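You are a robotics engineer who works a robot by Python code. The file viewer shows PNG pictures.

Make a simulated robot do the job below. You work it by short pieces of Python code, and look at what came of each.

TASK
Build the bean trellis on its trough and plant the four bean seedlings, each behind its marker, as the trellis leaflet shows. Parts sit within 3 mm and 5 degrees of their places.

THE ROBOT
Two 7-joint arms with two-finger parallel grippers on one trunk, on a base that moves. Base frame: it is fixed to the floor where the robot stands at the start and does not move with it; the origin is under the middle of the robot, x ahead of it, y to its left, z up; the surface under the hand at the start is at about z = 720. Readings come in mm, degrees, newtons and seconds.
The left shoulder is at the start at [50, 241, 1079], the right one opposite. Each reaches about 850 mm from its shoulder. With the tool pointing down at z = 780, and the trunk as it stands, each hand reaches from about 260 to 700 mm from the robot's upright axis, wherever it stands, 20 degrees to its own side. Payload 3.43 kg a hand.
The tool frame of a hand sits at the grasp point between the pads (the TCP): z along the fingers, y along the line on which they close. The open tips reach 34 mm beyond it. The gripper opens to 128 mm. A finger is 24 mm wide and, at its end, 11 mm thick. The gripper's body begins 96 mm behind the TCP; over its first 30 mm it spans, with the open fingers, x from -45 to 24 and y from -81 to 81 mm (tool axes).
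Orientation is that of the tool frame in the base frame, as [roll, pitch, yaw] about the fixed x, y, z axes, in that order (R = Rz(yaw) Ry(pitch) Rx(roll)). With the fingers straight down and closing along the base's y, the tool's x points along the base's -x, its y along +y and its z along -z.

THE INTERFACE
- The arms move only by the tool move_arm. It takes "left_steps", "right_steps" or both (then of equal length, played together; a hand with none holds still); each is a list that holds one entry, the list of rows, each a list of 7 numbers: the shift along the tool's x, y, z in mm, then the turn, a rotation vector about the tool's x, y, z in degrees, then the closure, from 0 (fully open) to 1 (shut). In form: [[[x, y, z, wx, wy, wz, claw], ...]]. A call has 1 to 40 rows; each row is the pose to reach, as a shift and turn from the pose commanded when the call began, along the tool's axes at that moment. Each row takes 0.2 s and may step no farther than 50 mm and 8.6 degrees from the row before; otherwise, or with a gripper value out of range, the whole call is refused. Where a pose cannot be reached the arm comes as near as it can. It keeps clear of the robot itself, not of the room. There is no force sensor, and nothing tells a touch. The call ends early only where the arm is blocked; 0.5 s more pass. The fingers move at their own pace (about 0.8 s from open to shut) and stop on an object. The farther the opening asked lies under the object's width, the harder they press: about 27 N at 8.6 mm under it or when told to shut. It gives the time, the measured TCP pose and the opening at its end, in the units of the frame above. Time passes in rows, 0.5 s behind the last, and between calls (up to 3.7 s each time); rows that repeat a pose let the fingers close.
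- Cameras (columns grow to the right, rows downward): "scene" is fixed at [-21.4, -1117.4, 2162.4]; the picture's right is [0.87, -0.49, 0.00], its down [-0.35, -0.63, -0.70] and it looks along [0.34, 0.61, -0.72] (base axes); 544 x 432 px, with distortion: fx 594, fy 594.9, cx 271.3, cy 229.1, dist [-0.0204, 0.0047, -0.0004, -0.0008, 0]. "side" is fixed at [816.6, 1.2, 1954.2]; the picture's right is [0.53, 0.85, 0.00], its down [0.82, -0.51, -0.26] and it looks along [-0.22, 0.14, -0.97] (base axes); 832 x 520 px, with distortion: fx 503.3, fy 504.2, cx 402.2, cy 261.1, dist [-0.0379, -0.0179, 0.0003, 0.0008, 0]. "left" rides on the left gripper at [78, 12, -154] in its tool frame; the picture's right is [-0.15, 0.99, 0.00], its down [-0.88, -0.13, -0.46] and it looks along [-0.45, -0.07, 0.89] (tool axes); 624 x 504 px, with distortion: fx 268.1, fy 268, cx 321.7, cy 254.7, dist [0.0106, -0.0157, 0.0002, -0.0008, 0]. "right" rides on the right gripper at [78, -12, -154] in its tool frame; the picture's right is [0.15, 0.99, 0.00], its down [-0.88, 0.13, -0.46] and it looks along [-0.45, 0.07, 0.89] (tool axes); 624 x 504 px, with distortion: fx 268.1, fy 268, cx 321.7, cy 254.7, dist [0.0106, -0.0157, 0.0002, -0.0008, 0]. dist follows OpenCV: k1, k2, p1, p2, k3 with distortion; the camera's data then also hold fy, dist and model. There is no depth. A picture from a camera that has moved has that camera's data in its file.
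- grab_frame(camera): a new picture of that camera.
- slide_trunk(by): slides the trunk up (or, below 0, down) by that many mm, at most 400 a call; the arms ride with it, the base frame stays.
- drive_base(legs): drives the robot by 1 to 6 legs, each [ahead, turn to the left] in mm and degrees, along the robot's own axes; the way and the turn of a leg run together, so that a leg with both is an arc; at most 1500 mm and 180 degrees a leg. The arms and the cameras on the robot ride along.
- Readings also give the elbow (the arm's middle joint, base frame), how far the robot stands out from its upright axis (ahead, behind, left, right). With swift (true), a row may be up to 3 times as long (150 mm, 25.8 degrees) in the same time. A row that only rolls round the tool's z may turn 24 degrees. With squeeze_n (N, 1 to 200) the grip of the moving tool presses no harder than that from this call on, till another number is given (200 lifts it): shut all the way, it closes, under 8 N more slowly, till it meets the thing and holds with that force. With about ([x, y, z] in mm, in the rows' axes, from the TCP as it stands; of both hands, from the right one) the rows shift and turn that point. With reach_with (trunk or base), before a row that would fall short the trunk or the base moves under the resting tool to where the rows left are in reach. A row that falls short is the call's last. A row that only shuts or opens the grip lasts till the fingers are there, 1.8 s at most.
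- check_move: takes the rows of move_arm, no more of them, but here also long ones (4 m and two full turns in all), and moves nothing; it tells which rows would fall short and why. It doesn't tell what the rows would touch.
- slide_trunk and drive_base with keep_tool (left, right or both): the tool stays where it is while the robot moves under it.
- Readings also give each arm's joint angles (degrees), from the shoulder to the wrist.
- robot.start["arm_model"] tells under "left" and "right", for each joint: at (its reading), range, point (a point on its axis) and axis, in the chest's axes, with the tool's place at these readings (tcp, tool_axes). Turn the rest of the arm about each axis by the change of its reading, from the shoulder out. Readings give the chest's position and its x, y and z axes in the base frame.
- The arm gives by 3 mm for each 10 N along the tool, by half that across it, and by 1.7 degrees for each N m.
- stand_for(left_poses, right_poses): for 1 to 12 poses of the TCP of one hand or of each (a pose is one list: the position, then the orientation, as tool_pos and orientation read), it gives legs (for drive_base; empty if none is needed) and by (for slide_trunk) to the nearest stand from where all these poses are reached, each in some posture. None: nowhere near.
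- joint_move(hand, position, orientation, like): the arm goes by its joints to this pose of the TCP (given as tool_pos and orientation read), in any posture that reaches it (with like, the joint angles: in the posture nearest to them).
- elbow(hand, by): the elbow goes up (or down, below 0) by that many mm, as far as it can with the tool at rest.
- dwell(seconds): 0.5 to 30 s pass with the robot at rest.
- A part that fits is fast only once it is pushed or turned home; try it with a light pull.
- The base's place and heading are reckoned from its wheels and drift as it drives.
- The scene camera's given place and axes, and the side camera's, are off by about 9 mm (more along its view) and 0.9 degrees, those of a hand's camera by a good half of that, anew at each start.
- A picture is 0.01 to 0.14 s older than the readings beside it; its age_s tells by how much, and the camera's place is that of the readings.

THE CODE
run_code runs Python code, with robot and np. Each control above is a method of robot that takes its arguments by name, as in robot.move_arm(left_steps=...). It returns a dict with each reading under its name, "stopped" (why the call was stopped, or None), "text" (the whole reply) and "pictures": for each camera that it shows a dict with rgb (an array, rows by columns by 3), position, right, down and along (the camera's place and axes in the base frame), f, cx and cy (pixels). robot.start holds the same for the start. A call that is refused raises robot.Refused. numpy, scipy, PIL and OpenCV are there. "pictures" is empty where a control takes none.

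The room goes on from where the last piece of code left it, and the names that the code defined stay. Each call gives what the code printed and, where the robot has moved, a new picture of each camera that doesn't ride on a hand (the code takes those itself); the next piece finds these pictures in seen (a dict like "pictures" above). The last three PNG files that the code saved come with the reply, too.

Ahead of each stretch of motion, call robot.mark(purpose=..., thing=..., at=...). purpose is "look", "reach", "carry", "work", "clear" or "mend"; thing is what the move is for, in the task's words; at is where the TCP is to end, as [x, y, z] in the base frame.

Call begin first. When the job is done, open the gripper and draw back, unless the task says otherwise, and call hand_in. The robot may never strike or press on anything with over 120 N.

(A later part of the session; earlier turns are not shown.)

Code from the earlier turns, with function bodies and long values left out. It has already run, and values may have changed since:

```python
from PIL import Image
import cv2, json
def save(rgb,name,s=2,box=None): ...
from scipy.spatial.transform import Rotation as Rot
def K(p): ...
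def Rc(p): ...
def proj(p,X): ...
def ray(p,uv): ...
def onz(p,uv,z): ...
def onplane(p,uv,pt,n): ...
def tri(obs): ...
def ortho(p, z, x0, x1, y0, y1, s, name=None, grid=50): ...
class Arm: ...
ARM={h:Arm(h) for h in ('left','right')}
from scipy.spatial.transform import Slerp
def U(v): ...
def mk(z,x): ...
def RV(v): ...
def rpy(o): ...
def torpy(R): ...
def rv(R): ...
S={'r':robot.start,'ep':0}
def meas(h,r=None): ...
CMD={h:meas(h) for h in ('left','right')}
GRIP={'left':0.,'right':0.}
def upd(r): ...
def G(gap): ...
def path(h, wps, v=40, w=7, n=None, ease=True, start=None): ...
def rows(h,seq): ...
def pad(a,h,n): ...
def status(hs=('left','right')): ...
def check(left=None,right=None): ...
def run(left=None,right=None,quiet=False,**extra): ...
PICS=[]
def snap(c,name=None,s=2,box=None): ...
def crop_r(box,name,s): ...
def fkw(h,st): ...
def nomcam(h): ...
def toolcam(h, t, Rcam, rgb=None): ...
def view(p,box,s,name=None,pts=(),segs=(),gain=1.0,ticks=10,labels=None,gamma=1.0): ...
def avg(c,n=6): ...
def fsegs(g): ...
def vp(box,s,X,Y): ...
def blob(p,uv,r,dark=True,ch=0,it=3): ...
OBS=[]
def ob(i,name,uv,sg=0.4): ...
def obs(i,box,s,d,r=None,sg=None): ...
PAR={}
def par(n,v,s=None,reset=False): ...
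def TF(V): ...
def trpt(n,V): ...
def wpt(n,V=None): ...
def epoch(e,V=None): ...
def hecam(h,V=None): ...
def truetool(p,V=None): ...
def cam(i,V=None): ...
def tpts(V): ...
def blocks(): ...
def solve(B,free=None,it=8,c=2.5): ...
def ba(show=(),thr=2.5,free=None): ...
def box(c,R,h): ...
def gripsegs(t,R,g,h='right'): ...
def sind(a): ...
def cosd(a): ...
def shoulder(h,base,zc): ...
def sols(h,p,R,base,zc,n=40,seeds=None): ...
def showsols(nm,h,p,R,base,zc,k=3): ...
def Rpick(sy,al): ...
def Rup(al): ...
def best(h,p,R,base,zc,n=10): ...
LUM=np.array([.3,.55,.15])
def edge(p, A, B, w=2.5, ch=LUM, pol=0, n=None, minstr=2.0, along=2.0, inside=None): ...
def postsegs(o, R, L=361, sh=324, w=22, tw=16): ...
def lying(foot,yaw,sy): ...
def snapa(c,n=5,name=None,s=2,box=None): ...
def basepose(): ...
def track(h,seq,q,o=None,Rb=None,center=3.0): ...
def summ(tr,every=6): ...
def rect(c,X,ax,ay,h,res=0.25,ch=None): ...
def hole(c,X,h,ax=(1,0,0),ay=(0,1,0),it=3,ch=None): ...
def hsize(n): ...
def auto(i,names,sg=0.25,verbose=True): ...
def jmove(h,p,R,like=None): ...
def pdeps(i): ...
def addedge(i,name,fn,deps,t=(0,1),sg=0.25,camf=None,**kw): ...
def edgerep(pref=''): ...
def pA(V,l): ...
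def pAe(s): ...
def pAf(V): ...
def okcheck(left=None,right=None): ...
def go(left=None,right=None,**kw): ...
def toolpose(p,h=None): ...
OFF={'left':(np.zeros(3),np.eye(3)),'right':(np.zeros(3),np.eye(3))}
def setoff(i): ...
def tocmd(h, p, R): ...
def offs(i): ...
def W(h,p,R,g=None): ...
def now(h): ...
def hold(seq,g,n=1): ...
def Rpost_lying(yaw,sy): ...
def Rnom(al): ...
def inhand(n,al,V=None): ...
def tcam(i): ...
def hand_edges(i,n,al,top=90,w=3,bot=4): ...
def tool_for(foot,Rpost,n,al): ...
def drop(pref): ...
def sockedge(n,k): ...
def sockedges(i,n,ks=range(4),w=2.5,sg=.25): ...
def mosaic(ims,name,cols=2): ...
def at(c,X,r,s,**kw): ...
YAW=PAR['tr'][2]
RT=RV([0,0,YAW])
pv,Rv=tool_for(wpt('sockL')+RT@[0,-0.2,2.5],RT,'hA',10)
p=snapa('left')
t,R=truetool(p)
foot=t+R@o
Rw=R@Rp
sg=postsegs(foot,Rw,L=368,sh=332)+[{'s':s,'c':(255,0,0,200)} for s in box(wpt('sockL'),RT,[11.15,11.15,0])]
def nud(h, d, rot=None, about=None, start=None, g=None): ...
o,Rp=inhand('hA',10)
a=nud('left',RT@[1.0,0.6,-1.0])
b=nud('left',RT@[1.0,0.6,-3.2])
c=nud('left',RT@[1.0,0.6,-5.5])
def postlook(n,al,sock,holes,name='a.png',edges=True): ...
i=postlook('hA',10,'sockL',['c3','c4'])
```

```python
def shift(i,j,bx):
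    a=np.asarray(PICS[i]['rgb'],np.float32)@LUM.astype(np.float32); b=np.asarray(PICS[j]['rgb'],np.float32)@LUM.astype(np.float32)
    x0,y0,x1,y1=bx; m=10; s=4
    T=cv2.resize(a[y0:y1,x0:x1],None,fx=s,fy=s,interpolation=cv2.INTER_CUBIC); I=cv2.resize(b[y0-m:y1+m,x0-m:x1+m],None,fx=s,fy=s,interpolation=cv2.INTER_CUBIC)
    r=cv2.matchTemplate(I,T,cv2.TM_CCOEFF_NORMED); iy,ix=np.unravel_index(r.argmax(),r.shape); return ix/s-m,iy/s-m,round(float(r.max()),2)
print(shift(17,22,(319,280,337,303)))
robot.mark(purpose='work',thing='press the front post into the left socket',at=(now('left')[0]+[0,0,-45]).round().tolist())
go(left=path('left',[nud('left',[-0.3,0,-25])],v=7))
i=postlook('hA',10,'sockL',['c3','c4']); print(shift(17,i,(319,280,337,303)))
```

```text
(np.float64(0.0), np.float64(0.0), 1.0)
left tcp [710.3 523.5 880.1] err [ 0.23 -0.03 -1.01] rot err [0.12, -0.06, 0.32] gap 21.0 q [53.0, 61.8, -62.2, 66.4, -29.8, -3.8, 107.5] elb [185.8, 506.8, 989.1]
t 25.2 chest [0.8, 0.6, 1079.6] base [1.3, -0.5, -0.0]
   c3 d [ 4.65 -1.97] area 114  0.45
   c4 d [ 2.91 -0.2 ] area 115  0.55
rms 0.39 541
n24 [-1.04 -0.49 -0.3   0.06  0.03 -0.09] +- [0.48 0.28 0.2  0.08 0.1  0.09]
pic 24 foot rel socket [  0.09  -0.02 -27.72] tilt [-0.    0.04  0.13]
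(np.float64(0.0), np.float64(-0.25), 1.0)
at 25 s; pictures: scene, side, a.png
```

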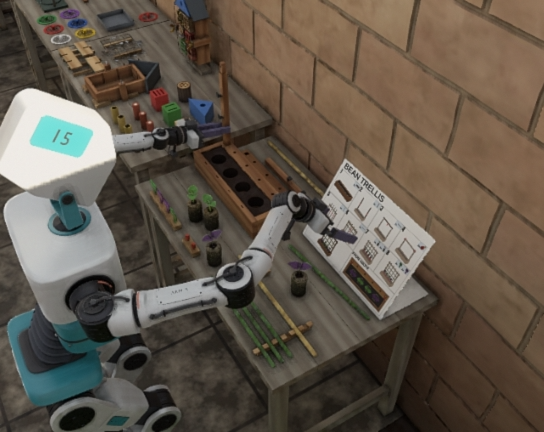

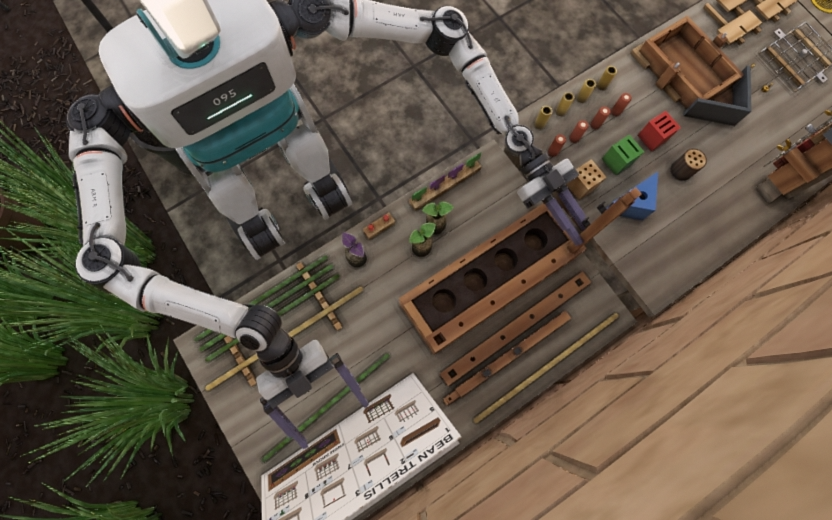

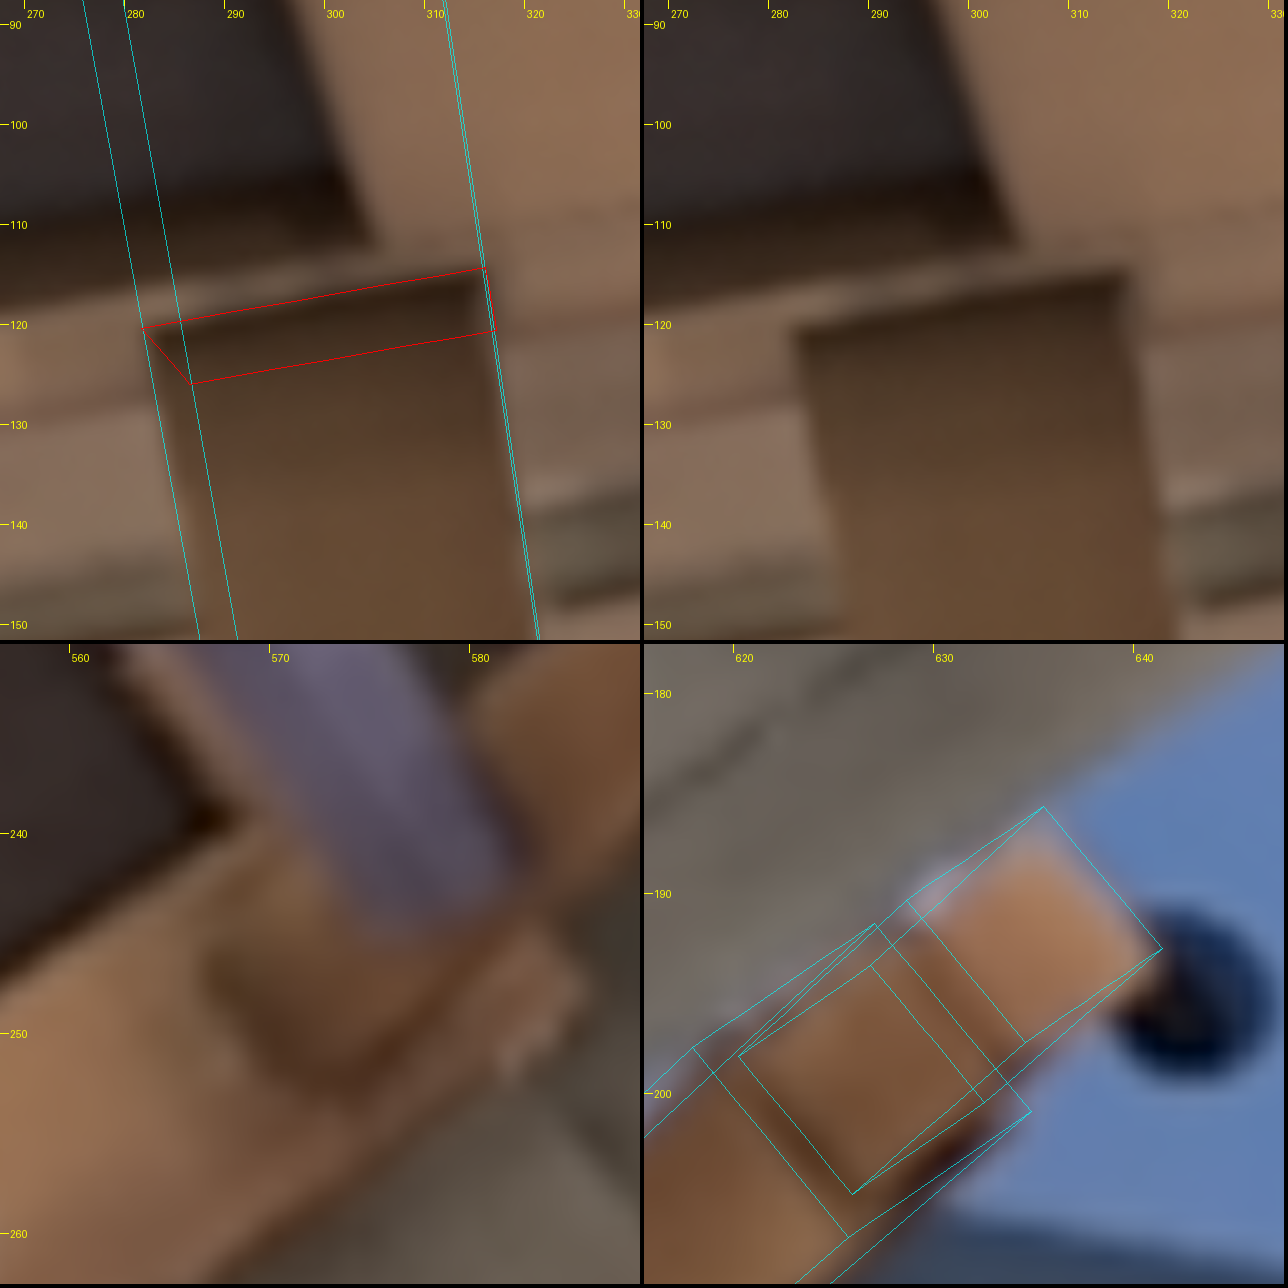

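```python
go(left=path('left',[nud('left',[0,0,-15])],v=6))
print(shift(17,snapa('left',2)['id'],(319,280,337,303)))
```

```text
left tcp [710.8 524.5 865.4] err [ 0.73  0.97 -0.71] rot err [0.09, -0.16, 0.12] gap 21.0 q [47.6, 59.4, -54.8, 64.7, -32.7, -2.3, 106.2] elb [182.6, 498.6, 971.3]
t 26.3 chest [0.7, 0.6, 1079.6] base [1.3, -0.5, -0.0]
(np.float64(0.0), np.float64(-0.25), 1.0)
at 26 s; pictures: scene, side
```

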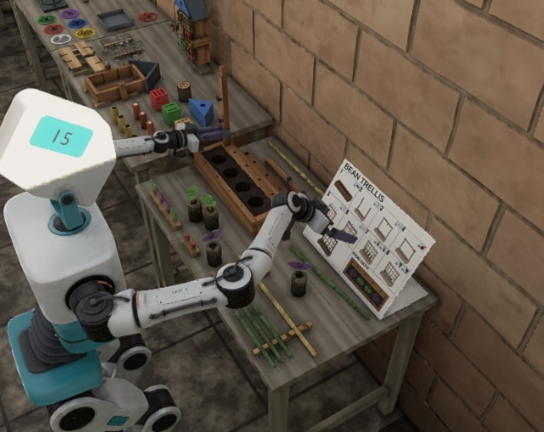

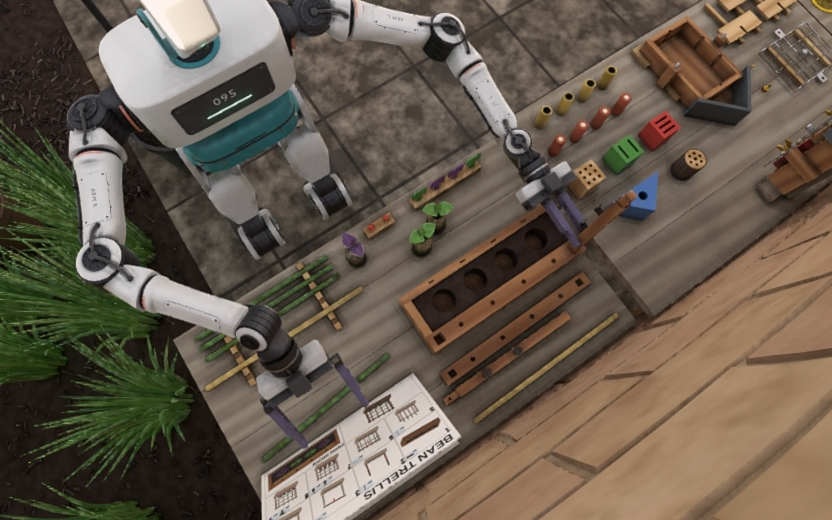

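```python
go(left=path('left',[nud('left',[0,0,-11])],v=4))
p=snapa('left',3,'a.png'); print(p['id'],shift(17,p['id'],(319,280,337,303)),toolpose(p)[0]-CMD['left'][0])
```

```text
left tcp [710.2 522.9 857.5] err [ 0.13 -0.63  2.39] rot err [0.15, -0.26, 0.22] gap 21.0 q [45.3, 57.9, -51.5, 63.6, -34.0, -1.7, 105.2] elb [186.3, 498.0, 963.6]
t 27.3 chest [0.3, 0.3, 1079.7] base [1.3, -0.5, -0.0]
27 (np.float64(0.0), np.float64(-0.25), 1.0) [ 0.58 -0.16  2.62]
at 27 s; pictures: scene, side, a.png
```

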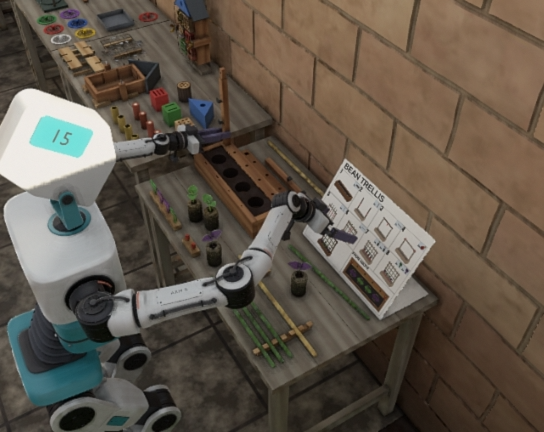

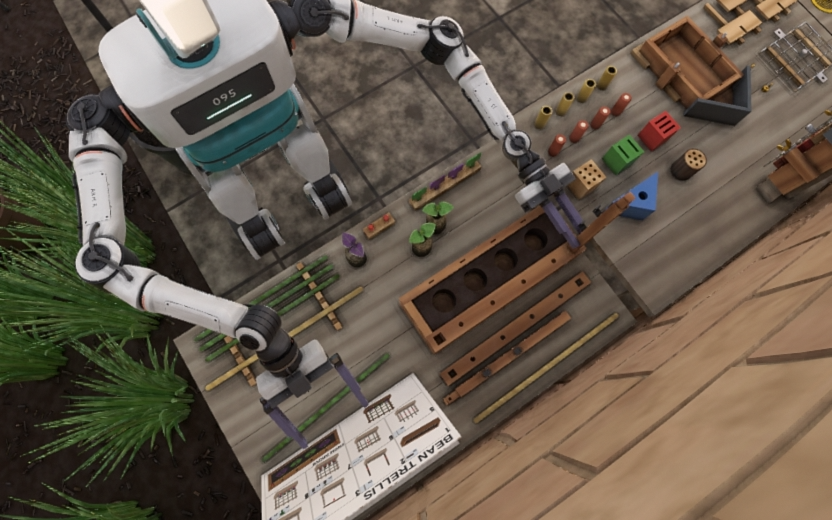

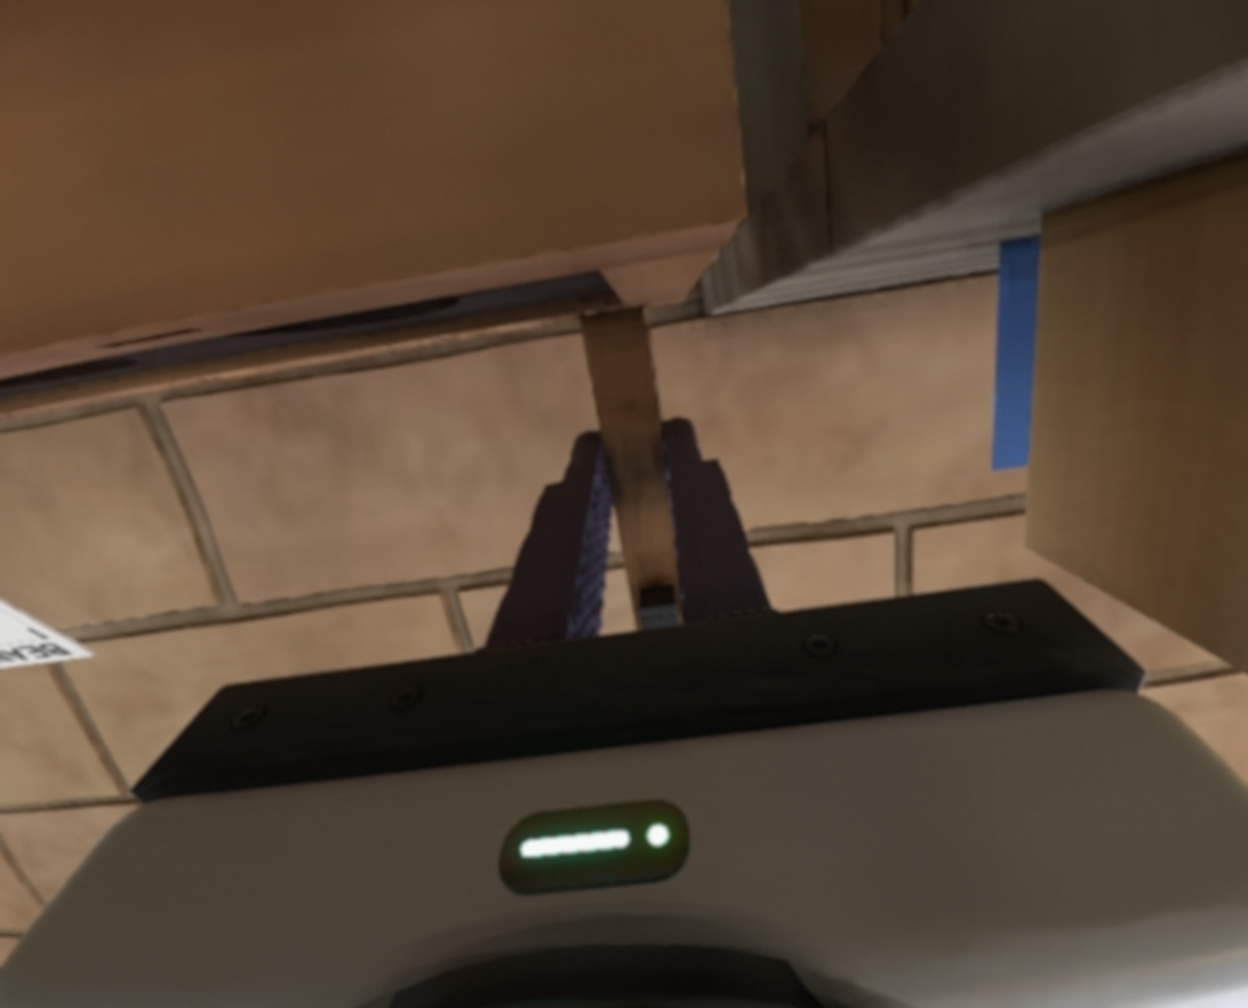

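```python
ref=27
go(left=[nud('left',[0,0,-2])]*2)
p=snapa('left',3); print('press',shift(17,p['id'],(319,280,337,303)),'trough shift px',shift(ref,p['id'],(270,120,380,165)),toolpose(p)[0]-CMD['left'][0])
go(left=[nud('left',[0,0,3.5]),nud('left',[0,0,7.0]),nud('left',[0,0,7.0])])
p=snapa('left',3); print('pull',shift(17,p['id'],(319,280,337,303)),'trough shift px',shift(ref,p['id'],(270,120,380,165)),toolpose(p)[0]-CMD['left'][0])
```

```text
left tcp [709.8 524.2 857.6] err [-0.27  0.67  4.49] rot err [-0.12, -0.47, -0.06] gap 21.0 q [44.4, 57.4, -49.6, 62.9, -34.6, -0.5, 104.8] elb [185.0, 494.5, 958.7]
t 27.8 chest [-0.8, 0.9, 1079.5] base [1.3, -0.5, -0.0]
press (np.float64(0.0), np.float64(-0.25), 1.0) trough shift px (np.float64(-0.5), np.float64(0.25), 0.95) [0.12 1.   4.75]
left tcp [710.7 524.4 859.1] err [ 0.63  0.87 -1.01] rot err [0.07, -0.16, -0.18] gap 21.0 q [45.6, 58.3, -51.8, 63.7, -33.7, -1.3, 105.3] elb [184.8, 497.6, 963.8]
t 28.8 chest [0.0, -0.4, 1080.4] base [1.3, -0.5, -0.0]
pull (np.float64(0.0), np.float64(-0.25), 1.0) trough shift px (np.float64(-0.25), np.float64(-1.5), 0.93) [ 0.19  0.34 -0.34]
at 29 s; pictures: scene, side
```

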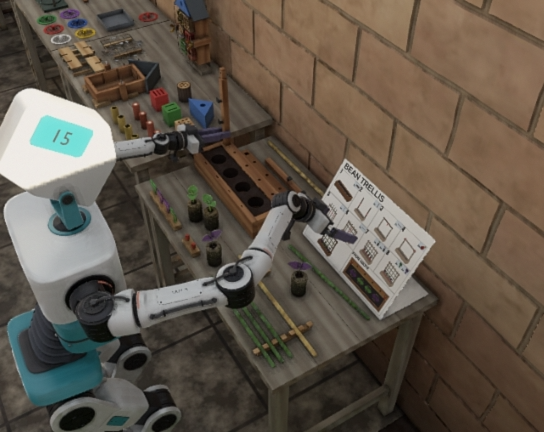

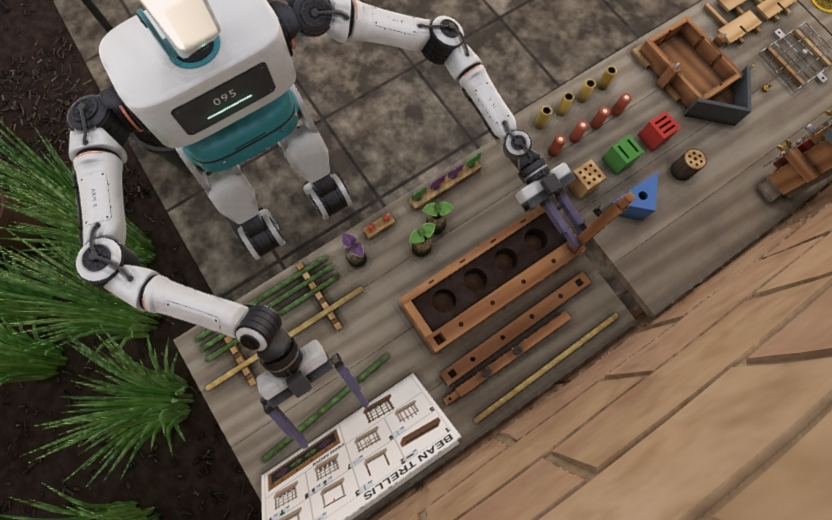

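```python
c4=cam(4); o,R=TF(PAR)
top=onz(c4,vp((380,30),6,711,721),o[2]); print('top front right corner',R.T@(top-o))
for X,Y in [(638,588),(900,625),(1200,668),(610,515)]:
    print(R.T@(onplane(c4,vp((380,30),6,X,Y),top,R[:,0])-o))
for X,Y in [(582,678),(480,835),(400,968)]:
    print(R.T@(onplane(c4,vp((380,30),6,X,Y),top,R[:,1])-o))
c8=cam(8); sR=wpt('sockR')
sg=[{'s':s,'c':(0,255,255,120)} for s in box(sR-[0,0,25],RT,[11.15,11.15,25])]
t,Rr=toolpose(PICS[27]); oo,Rp=inhand('hA',10); print('foot z rel rim',(t+Rr@oo-wpt('sockL')))
hc=o+R@[-66,-135,0]
cir=lambda c,r,R=np.eye(3):[c+R@[r*np.cos(a),r*np.sin(a),0] for a in np.linspace(0,2*np.pi,25)]
mosaic([at(cam(25),sR,10,30,segs=sg,gamma=.5,gain=2),at(cam(25),sR,10,30,gamma=.5,gain=2),ortho(cam(25),o[2]-50,640,720,160,240,7,grid=10),ortho(cam(10),o[2]-50,640,720,340,420,7,grid=10)],'a.png')
```

```text
top front right corner [-129.78 -219.48    0.  ]
[-129.78 -220.62  -47.43]
[-129.78 -160.44  -49.14]
[-129.78  -87.48  -52.33]
[-129.78 -218.23  -77.97]
[-107.66 -219.48  -48.83]
[ -64.18 -219.48  -49.39]
[ -22.65 -219.48  -47.13]
foot z rel rim [  1.34  -0.05 -50.07]
at 29 s; pictures: a.png
```

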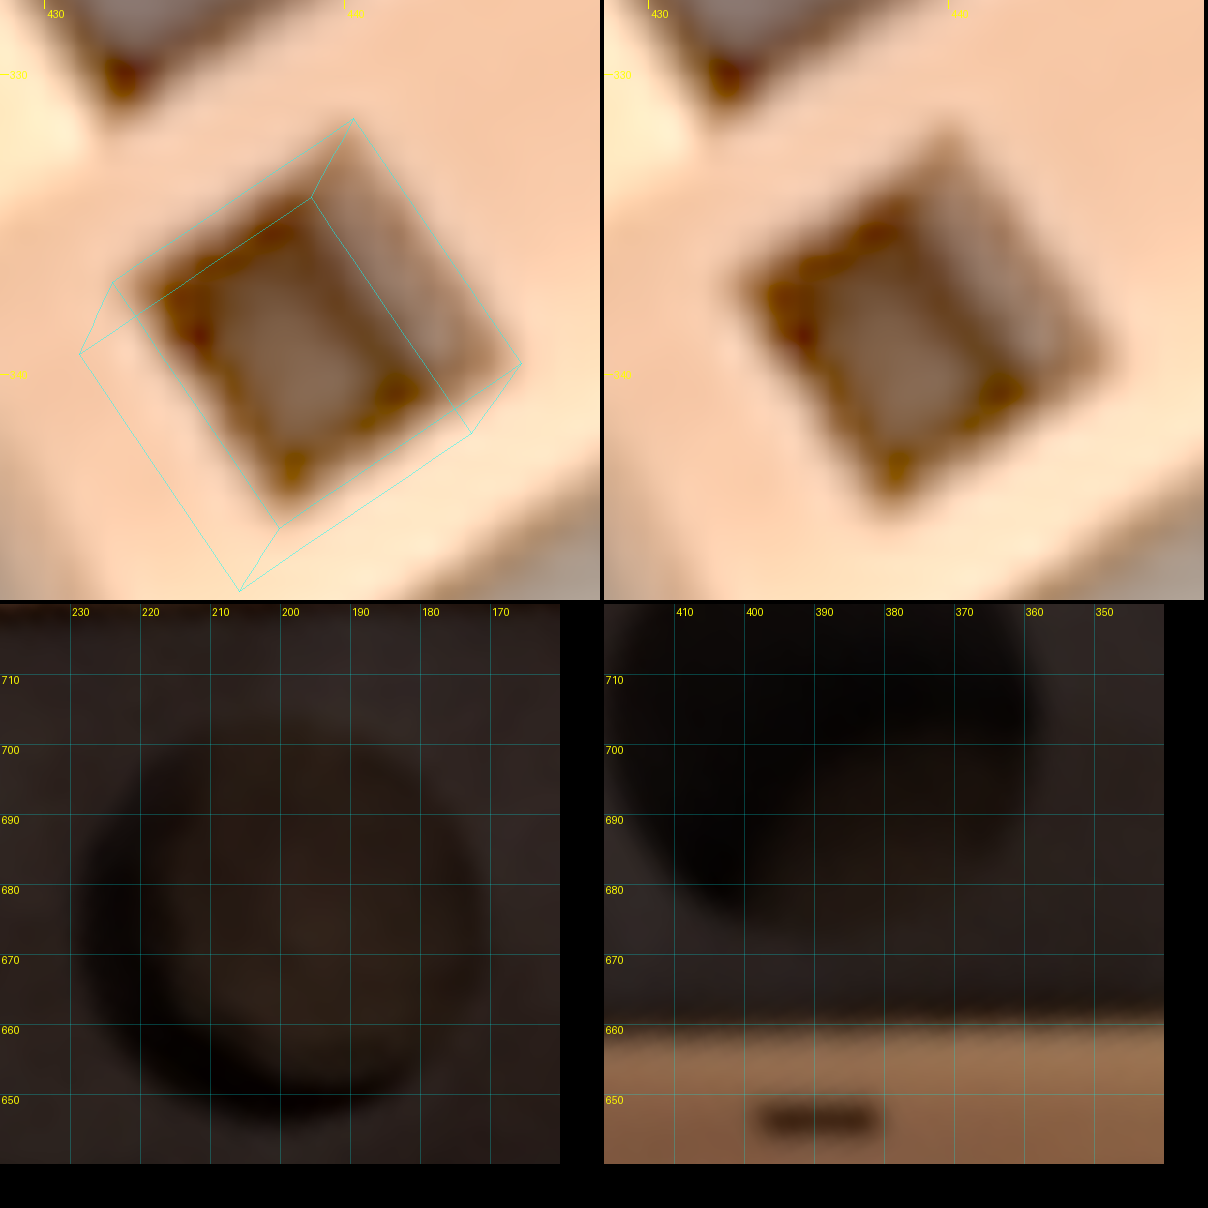

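```python
go(left=[nud('left',[0,0,2.5])]*2)
p=snapa('left',3); print('pull',shift(17,p['id'],(319,280,337,303)),'trough shift px',shift(ref,p['id'],(270,120,380,165)),toolpose(p)[0]-CMD['left'][0])
```

```text
left tcp [709.7 524.2 861.8] err [-0.37  0.67 -0.81] rot err [-0.07, 0.13, -0.16] gap 21.0 q [46.7, 58.7, -53.4, 63.8, -33.1, -1.3, 105.7] elb [186.9, 498.9, 970.7]
t 29.2 chest [-0.2, -0.5, 1080.5] base [1.3, -0.5, -0.0]
pull (np.float64(0.0), np.float64(-0.25), 1.0) trough shift px (np.float64(-0.75), np.float64(-6.75), 0.76) [ 0.22 -0.09 -0.61]
at 29 s; pictures: scene, side
```

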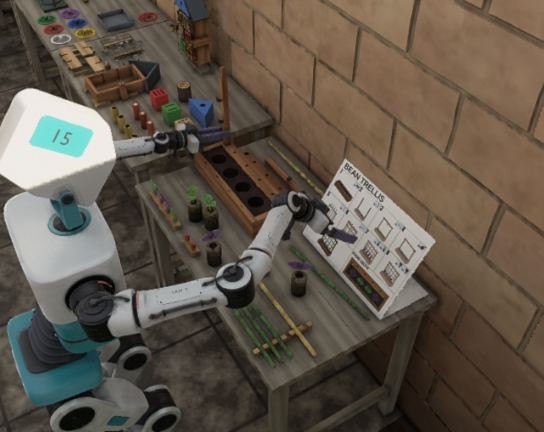

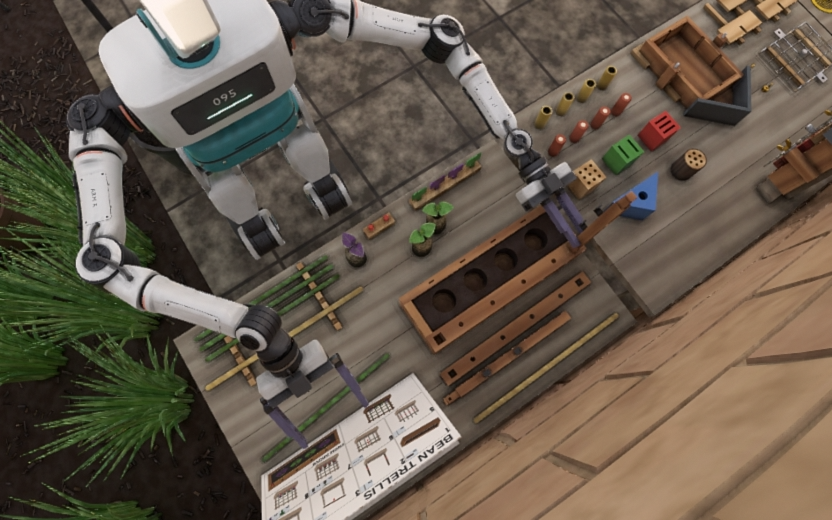

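```python
robot.mark(purpose='work',thing='seat the front post on the socket floor',at=(now('left')[0]+[0,0,-4.5]).round().tolist())
a=nud('left',[0,0,-4]); b=nud('left',[0,0,-7]); c=nud('left',[0,0,-5.2])
go(left=[a,b,b,c])
p=snapa('left',3); print(shift(17,p['id'],(319,280,337,303)),'trough shift px',shift(ref,p['id'],(270,120,380,165)))
OFF['left']=(np.zeros(3),np.eye(3))
t,R=CMD['left']
Rtr=mk([0.2,0,-1],[0,1,0])
Rm=Slerp([0,1],Rot.from_matrix([R,Rtr]))(.25).as_matrix()
sl=[(t,R,G(50))]; sl+=path('left',[(t+[-55,0,12],R,G(56)),([570,490,945],Rm,G(56)),([440,320,1010],Rtr,G(50))],start=sl[-1])
sr=path('right',[([450,-270,1035],CMD['right'][1],0)],n=len(sl)-4)
print(len(sl)); okcheck(sl,sr); trk=track('left',sl,np.array(S['r']['left_joint angles'])); summ(trk,3)
```

```text
left tcp [710.1 522.8 857.6] err [ 0.03 -0.73  0.19] rot err [-0.04, -0.17, 0.13] gap 21.0 q [44.9, 57.8, -50.6, 63.2, -33.9, -0.7, 104.8] elb [186.3, 494.3, 962.2]
t 30.2 chest [-0.4, -0.7, 1080.5] base [1.3, -0.5, -0.0]
(np.float64(0.0), np.float64(-0.25), 1.0) trough shift px (np.float64(-0.25), np.float64(0.0), 0.97)
20
  max err 0.2 min margin 4 min elbow z 963
      [ 45.  58. -51.  63. -32.  -1. 103.] [185. 494. 963.] 0.0
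      [ 39.  78. -54.  87. -19.  -4.  97.] [ 108.  541. 1027.] 0.1
      [ 132.   92. -137.   99.   95.  -21.  -24.] [  61.  551. 1071.] 0.2
      [ 132.   94. -123.  104.   96.  -47.  -35.] [  54.  551. 1070.] 0.0
      [ 129.   89. -112.  108.   97.  -68.  -41.] [  73.  550. 1090.] 0.0
      [ 125.   79. -103.  110.   99.  -84.  -44.] [ 114.  542. 1121.] 0.1
      [ 128.   66. -106.  109.  103.  -93.  -46.] [ 165.  517. 1164.] 0.1
      [ 130.   64. -108.  109.  104.  -93.  -47.] [ 171.  511. 1174.] 0.0
at 30 s; pictures: scene, side
```

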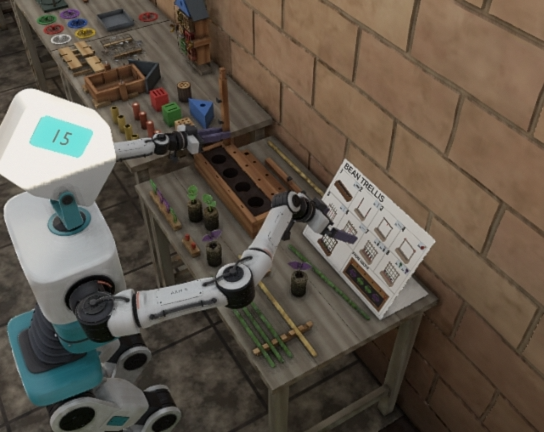

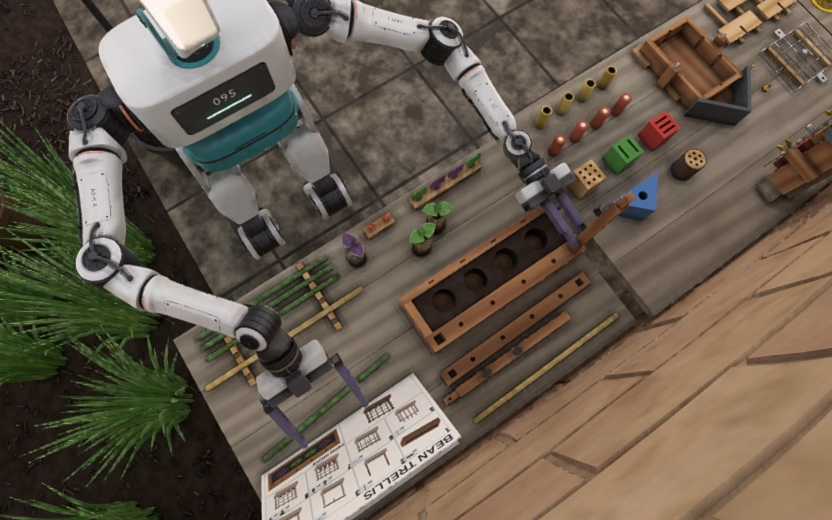

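```python
def bp(base,zc): return np.array([base[0],base[1],zc]),RV([0,0,base[2]])
Sb=(225,20,-10)
RY2=RV([0,-25,0])@Rpick(1,-8); RY2r=Rpick(1,-15)
def sim(h,wps,q,base,zc,every=0,**kw):
    o,Rb=bp(base,zc); p,R=ARM[h].fk(np.array(q,float)); seq=path(h,[(a,b,0) for a,b in wps],start=(o+Rb@p,Rb@R,0),**kw)
    tr=track(h,seq,np.array(q,float),o,Rb); summ(tr,every); print('      end',tr[-1][0].round(),tr[-1][2].round()); return tr[-1][0]
for q in ([130,64,-108,109,104,-93,-47],[130,64,-108,109,-76,93,133]):
    print('=====',q)
    q=sim('left',[([860,345,950],RY2),([930,355,745],RY2)],q,Sb,1079)
    q=sim('left',[([860,340,900],RY2),([700,180,930],RY2r),([515,-135,900],RY2r),([515,-135,765],RY2r)],q,Sb,1079)
    q=sim('left',[([540,-100,920],RY2r),([760,300,920],Rpick(1,15)),([872,290,850],Rpick(1,22)),([872,290,755],Rpick(1,22))],q,Sb,1079)
    q=sim('left',[([872,290,906],Rpick(1,22)),([820,250,1000],Slerp([0,1],Rot.from_matrix([Rpick(1,22),Rup(22)]))(.4).as_matrix()),([722,134,970],Rup(22)),([722,134,900],Rup(22))],q,Sb,1229,every=4)
```

```text
===== [130, 64, -108, 109, 104, -93, -47]
  max err 0.2 min margin 23 min elbow z 1032
      end [ 76.  54. -91.  61.  90. -49. -74.] [ 547.  452. 1032.]
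  max err 0.2 min margin 23 min elbow z 1038
      end [  83.    5. -100.  109.   73.  -69.   28.] [ 621.  203. 1038.]
  max err 0.2 min margin 21 min elbow z 1044
      end [  87.   28. -109.   50.   83.  -85.  -55.] [ 616.  329. 1059.]
  max err 0.2 min margin 7 min elbow z 1023
      [  88.   32. -106.   54.   82.  -85.  -51.] [ 611.  345. 1213.] 0.0
      [ 92.  51. -96.  87.  77. -81. -20.] [ 562.  439. 1234.] 0.0
      [ 82.  64. -85. 113.  61. -72.  16.] [ 512.  489. 1209.] 0.1
      [ 63.  62. -78. 133.  25. -77.  60.] [ 506.  484. 1158.] 0.2
      [ 41.  47. -78. 134. -17. -94.  85.] [ 501.  433. 1061.] 0.0
      [ 29.  44. -77. 123. -31. -86.  92.] [ 468.  425. 1023.] 0.0
      end [ 29.  44. -77. 123. -31. -86.  92.] [ 468.  425. 1023.]
===== [130, 64, -108, 109, -76, 93, 133]
  max err 0.2 min margin 24 min elbow z 1035
      end [ 77.  54. -93.  61. -89.  48. 106.] [ 547.  452. 1035.]
  max err 12.8 min margin 2 min elbow z 1044
      end [ 130.  -21. -139.  108.  -31.   13.  170.] [ 518.   88. 1252.]
  max err 0.2 min margin 3 min elbow z 1082
      end [  93.   26. -124.   50.  -85.   79.  125.] [ 619.  318. 1082.]
  max err 65.0 min margin 2 min elbow z 920
      [  94.   29. -122.   54.  -86.   79.  129.] [ 614.  335. 1240.] 0.0
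      [ 102.   50. -110.   87.  -96.   74.  161.] [ 562.  435. 1265.] 0.0
      [  33.   37.  -16.  113. -145.  103.  168.] [ 498.  399. 1027.] 0.0
      [   9.   15.    1.  132. -162.   92.  170.] [394. 317. 936.] 33.0
      [ -21.  -21.    7.  134. -162.   42.  148.] [212. 157. 951.] 56.3
      [ -25.  -21.    5.  121. -162.   23.  147.] [195. 159. 957.] 42.4
      end [ -25.  -21.    5.  121. -162.   23.  147.] [195. 159. 957.]
at 30 s; pictures: none, as the robot has not moved
```

```python
t,R=CMD['left']
Rtr=mk([0.25,0,-1],[0,1,0])
Rms=Slerp([0,1],Rot.from_matrix([R,Rtr]))([.03,.3]).as_matrix()
def byw(w,R,g=None): return (np.array(w,float)+236*R[:,2],R,g)
sl=[(t,R,G(50))]; sl+=path('left',[(t+[-48,0,14],Rms[0],G(56)),byw([440,440,1060],Rms[1],G(56)),byw([420,320,1215],Rtr,G(44))],start=sl[-1])
sr=path('right',[([450,-270,1035],CMD['right'][1],0)],n=len(sl)-4)
print(len(sl)); print(okcheck(sl,sr))
for c in (0,3): summ(track('left',sl,np.array(S['r']['left_joint angles']),center=c),2)
for x in sl[:9]: print(x[0],x[0]+34*x[1][:,2])
```

```text
19
True
  max err 0.2 min margin 2 min elbow z 963
      [ 45.  58. -51.  63. -34.  -1. 105.] [185. 494. 963.] 0.0
      [ 45.  71. -59.  78. -30.  -3. 107.] [ 139.  529. 1006.] 0.1
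      [ 110.   73. -130.   89.   -2.   -6.   89.] [ 153.  532. 1105.] 0.1
      [ 129.   66. -145.   96.   65.  -12.   23.] [ 166.  519. 1154.] 0.1
      [ 134.   64. -145.   96.   96.  -22.  -14.] [ 167.  513. 1172.] 0.1
      [ 137.   62. -142.   96.  104.  -35.  -28.] [ 169.  508. 1185.] 0.0
      [ 140.   59. -141.   97.  108.  -47.  -37.] [ 171.  500. 1201.] 0.0
      [ 143.   56. -140.   99.  110.  -57.  -44.] [ 172.  492. 1217.] 0.0
      [ 146.   54. -140.  103.  111.  -67.  -50.] [ 170.  484. 1232.] 0.0
      [ 148.   53. -141.  105.  112.  -72.  -53.] [ 167.  480. 1240.] 0.2
      [ 148.   53. -141.  105.  112.  -72.  -53.] [ 167.  480. 1240.] 0.2
  max err 0.2 min margin 3 min elbow z 963
      [ 45.  58. -51.  63. -32.  -1. 103.] [185. 494. 963.] 0.0
      [ 44.  71. -57.  78. -24.  -3. 100.] [ 139.  528. 1005.] 0.1
      [ 107.   74. -127.   89.    7.   -6.   79.] [ 152.  533. 1100.] 0.1
      [ 128.   67. -143.   96.   66.  -12.   21.] [ 165.  520. 1150.] 0.1
      [ 131.   65. -140.   96.   94.  -24.  -13.] [ 166.  517. 1162.] 0.0
      [ 132.   64. -134.   96.  100.  -38.  -27.] [ 168.  514. 1168.] 0.0
      [ 132.   63. -129.   97.  102.  -52.  -35.] [ 173.  509. 1175.] 0.0
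      [ 132.   61. -124.   99.  103.  -65.  -41.] [ 178.  505. 1181.] 0.0
      [ 132.   60. -120.  103.  102.  -77.  -46.] [ 181.  502. 1186.] 0.0
      [ 131.   61. -116.  105.  102.  -84.  -49.] [ 183.  502. 1183.] 0.0
      [ 131.   61. -116.  105.  102.  -84.  -49.] [ 183.  502. 1183.] 0.0
[710.07 523.53 857.41] [743.48 524.43 851.18]
[682.27 523.53 863.3 ] [715.61 524.01 856.66]
[659.6  521.96 875.84] [692.71 521.39 868.13]
[654.18 499.2  895.02] [686.69 496.91 885.35]
[651.16 460.91 917.28] [682.85 457.1  905.57]
[648.47 421.97 937.17] [679.12 416.87 923.36]
[644.03 397.3  949.22] [673.43 391.14 933.29]
[637.12 385.36 955.19] [665.09 378.4  937.15]
[628.48 374.2  960.69] [654.84 366.7  940.57]
at 30 s; pictures: scene, side
```

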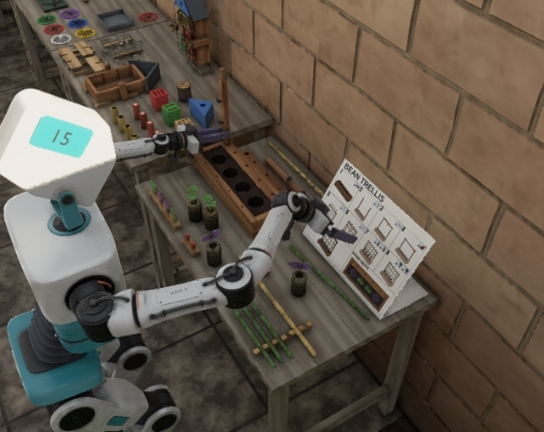

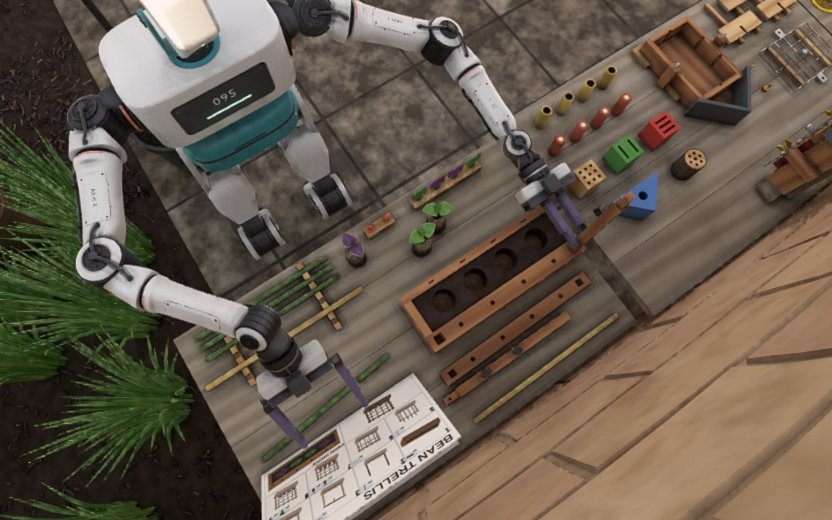

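```python
Rms=Slerp([0,1],Rot.from_matrix([R,Rtr]))([.07,.38]).as_matrix()
sl=[(t,R,G(50))]; sl+=path('left',[(t+[-58,0,10],Rms[0],G(56)),byw([440,440,1060],Rms[1],G(56)),byw([420,320,1215],Rtr,G(44))],start=sl[-1],v=34)
sr=path('right',[([450,-270,1035],CMD['right'][1],0)],n=len(sl)-4)
summ(track('left',sl,np.array(S['r']['left_joint angles']),center=3),0)
robot.mark(purpose='clear',thing='left post',at=sl[-1][0].round().tolist())
go(sl,sr)
for c in ('left','right','side','scene'): print(c,snapa(c,5)['id'])
mosaic([Image.fromarray(PICS[-4]['rgb'].astype(np.uint8)),Image.fromarray(PICS[-3]['rgb'].astype(np.uint8))],'a.png')
print(S['r']['stands out'])
```

```text
max err 0.2 min margin 2 min elbow z 963
left tcp [477.4 321.3 988.2] err [0.16 1.3  2.15] rot err [-0.0, 0.04, 0.1] gap 44.5 q [134.3, 59.8, -120.8, 105.4, 103.2, -82.3, -49.4] elb [176.9, 499.7, 1190.9]
right tcp [ 451.8 -270.4 1034.9] err [ 1.8 -0.4 -0.1] rot err [0.2, 0.01, 0.02] gap 128.0 q [112.8, 74.3, -85.6, 137.4, -107.7, 81.0, -116.9] elb [144.2, -533.9, 1122.4]
t 35.6 chest [-0.2, 0.1, 1080.2] base [1.3, -0.5, -0.0]
left 32
right 33
side 34
scene 35
[518.0, 280.0, 571.0, 594.0]
at 36 s; pictures: scene, side, a.png
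```

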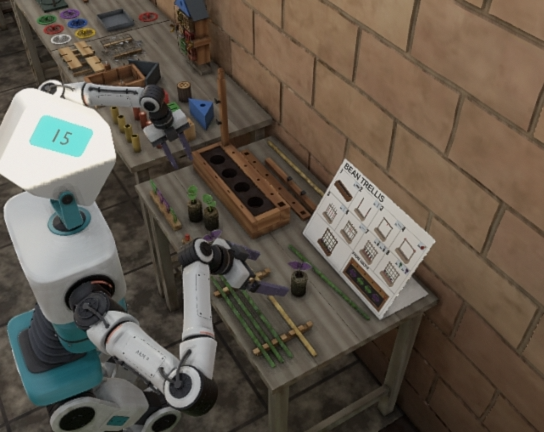

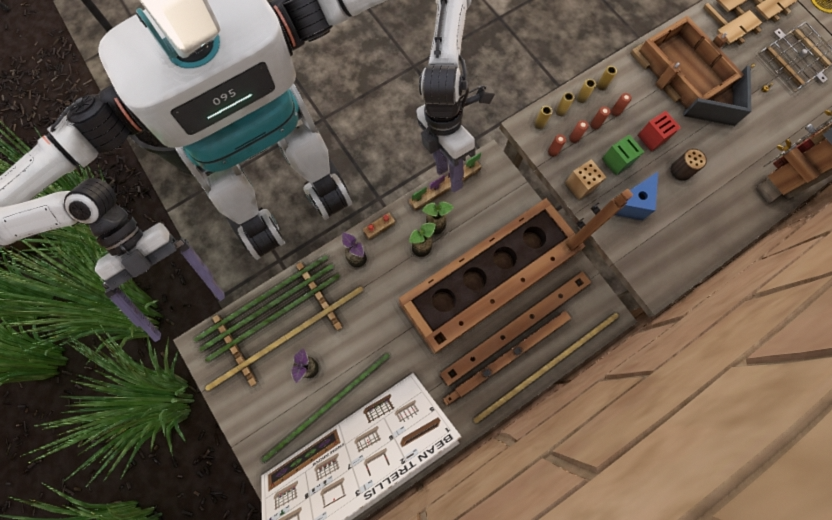

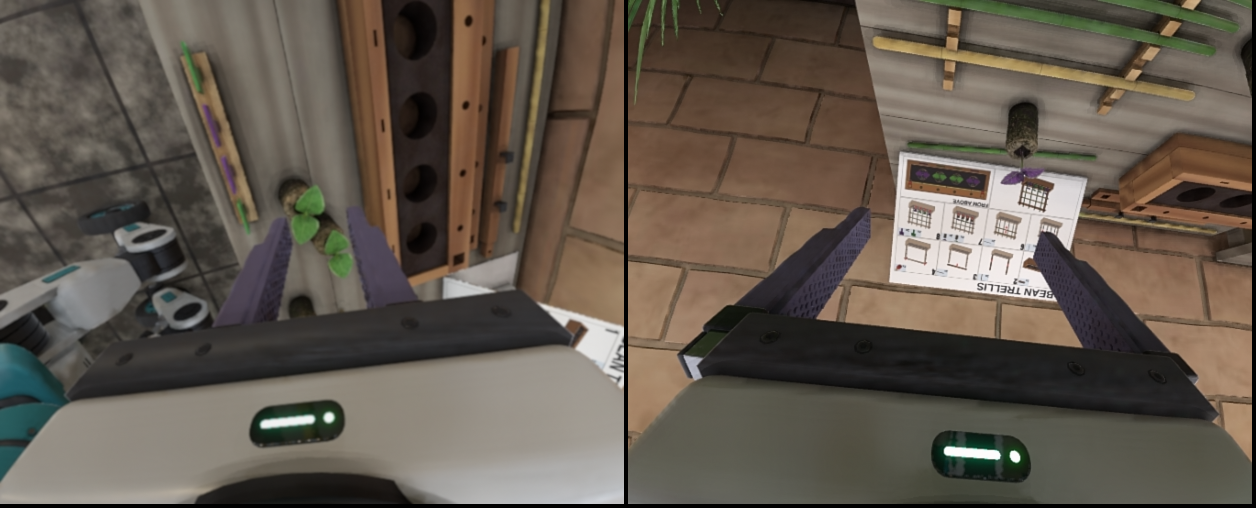

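```python
print([(p['id'],p['cam'],p['state']['clock']) for p in PICS])
bx=(330,170,630,400)
mosaic([view(cam(i),bx,3,ticks=20) for i in (8,13,25,34)],'a.png')
d=np.abs(PICS[34]['rgb']/PICS[34]['rgb'].mean()-PICS[8]['rgb']/PICS[8]['rgb'].mean())*300
save(np.clip(d,0,255),'b.png',3,(160,120,660,520))
mosaic([ortho(cam(i),800,440,620,100,340,3.5,grid=20) for i in (10,11,32,34)],'c.png')
auto_=lambda i,ns:[print(i,n,(lambda r:(r[0]-wpt(n))[:2] if r else None)(hole(cam(i),wpt(n),hsize(n)))) for n in ns]
for i in (8,18,21,23,25,34): auto_(i,['sockR','c1','c4','s4','r1','r4'])
```

```text
[(0, 'scene', 0.0), (1, 'side', 0.0), (2, 'left', 0.0), (3, 'right', 0.0), (4, 'right', 1.8), (5, 'side', 1.8), (6, 'scene', 1.8), (7, 'right', 3.5), (8, 'side', 3.5), (9, 'scene', 3.5), (10, 'left', 5.6), (11, 'left', 12.5), (12, 'left', 13.8), (13, 'side', 13.8), (14, 'scene', 13.8), (15, 'left', 15.5), (16, 'left', 17.2), (17, 'left', 21.7), (18, 'side', 21.7), (19, 'scene', 21.7), (20, 'left', 22.7), (21, 'side', 22.7), (22, 'left', 23.9), (23, 'side', 23.9), (24, 'left', 25.2), (25, 'side', 25.2), (26, 'left', 26.3), (27, 'left', 27.3), (28, 'left', 27.8), (29, 'left', 28.8), (30, 'left', 29.2), (31, 'left', 30.2), (32, 'left', 35.6), (33, 'right', 35.6), (34, 'side', 35.6), (35, 'scene', 35.6)]
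8 sockR [-0.04 -0.11]
8 c1 [0.06 0.03]
8 c4 [-0.13  0.07]
8 s4 [0.02 0.29]
8 r1 [ 0.01 -0.08]
8 r4 [ 0.07 -0.07]
18 sockR [-0.04 -0.14]
18 c1 [0.06 0.04]
18 c4 [-0.05  0.07]
18 s4 [-0.05  0.32]
18 r1 [ 0.03 -0.08]
18 r4 [ 0.07 -0.06]
21 sockR [-0.05 -0.13]
21 c1 [0.06 0.01]
21 c4 [-0.05  0.12]
21 s4 [-0.03  0.31]
21 r1 [ 0.03 -0.07]
21 r4 [ 0.06 -0.08]
23 sockR [-0.04 -0.12]
23 c1 [0.06 0.04]
23 c4 [-0.04  0.11]
23 s4 [-0.06  0.38]
23 r1 [ 0.02 -0.06]
23 r4 [ 0.07 -0.07]
25 sockR [-0.04 -0.11]
25 c1 [0.06 0.04]
25 c4 [-0.04  0.1 ]
25 s4 [-0.04  0.27]
25 r1 [ 0.02 -0.08]
25 r4 [ 0.07 -0.06]
34 sockR [-0.69  1.45]
34 c1 [-1.48  1.31]
34 c4 [-5.49  1.3 ]
34 s4 [-5.41 -1.  ]
34 r1 [ 0.03 -0.08]
34 r4 [ 0.08 -0.06]
at 36 s; pictures: a.png, b.png, c.png
```

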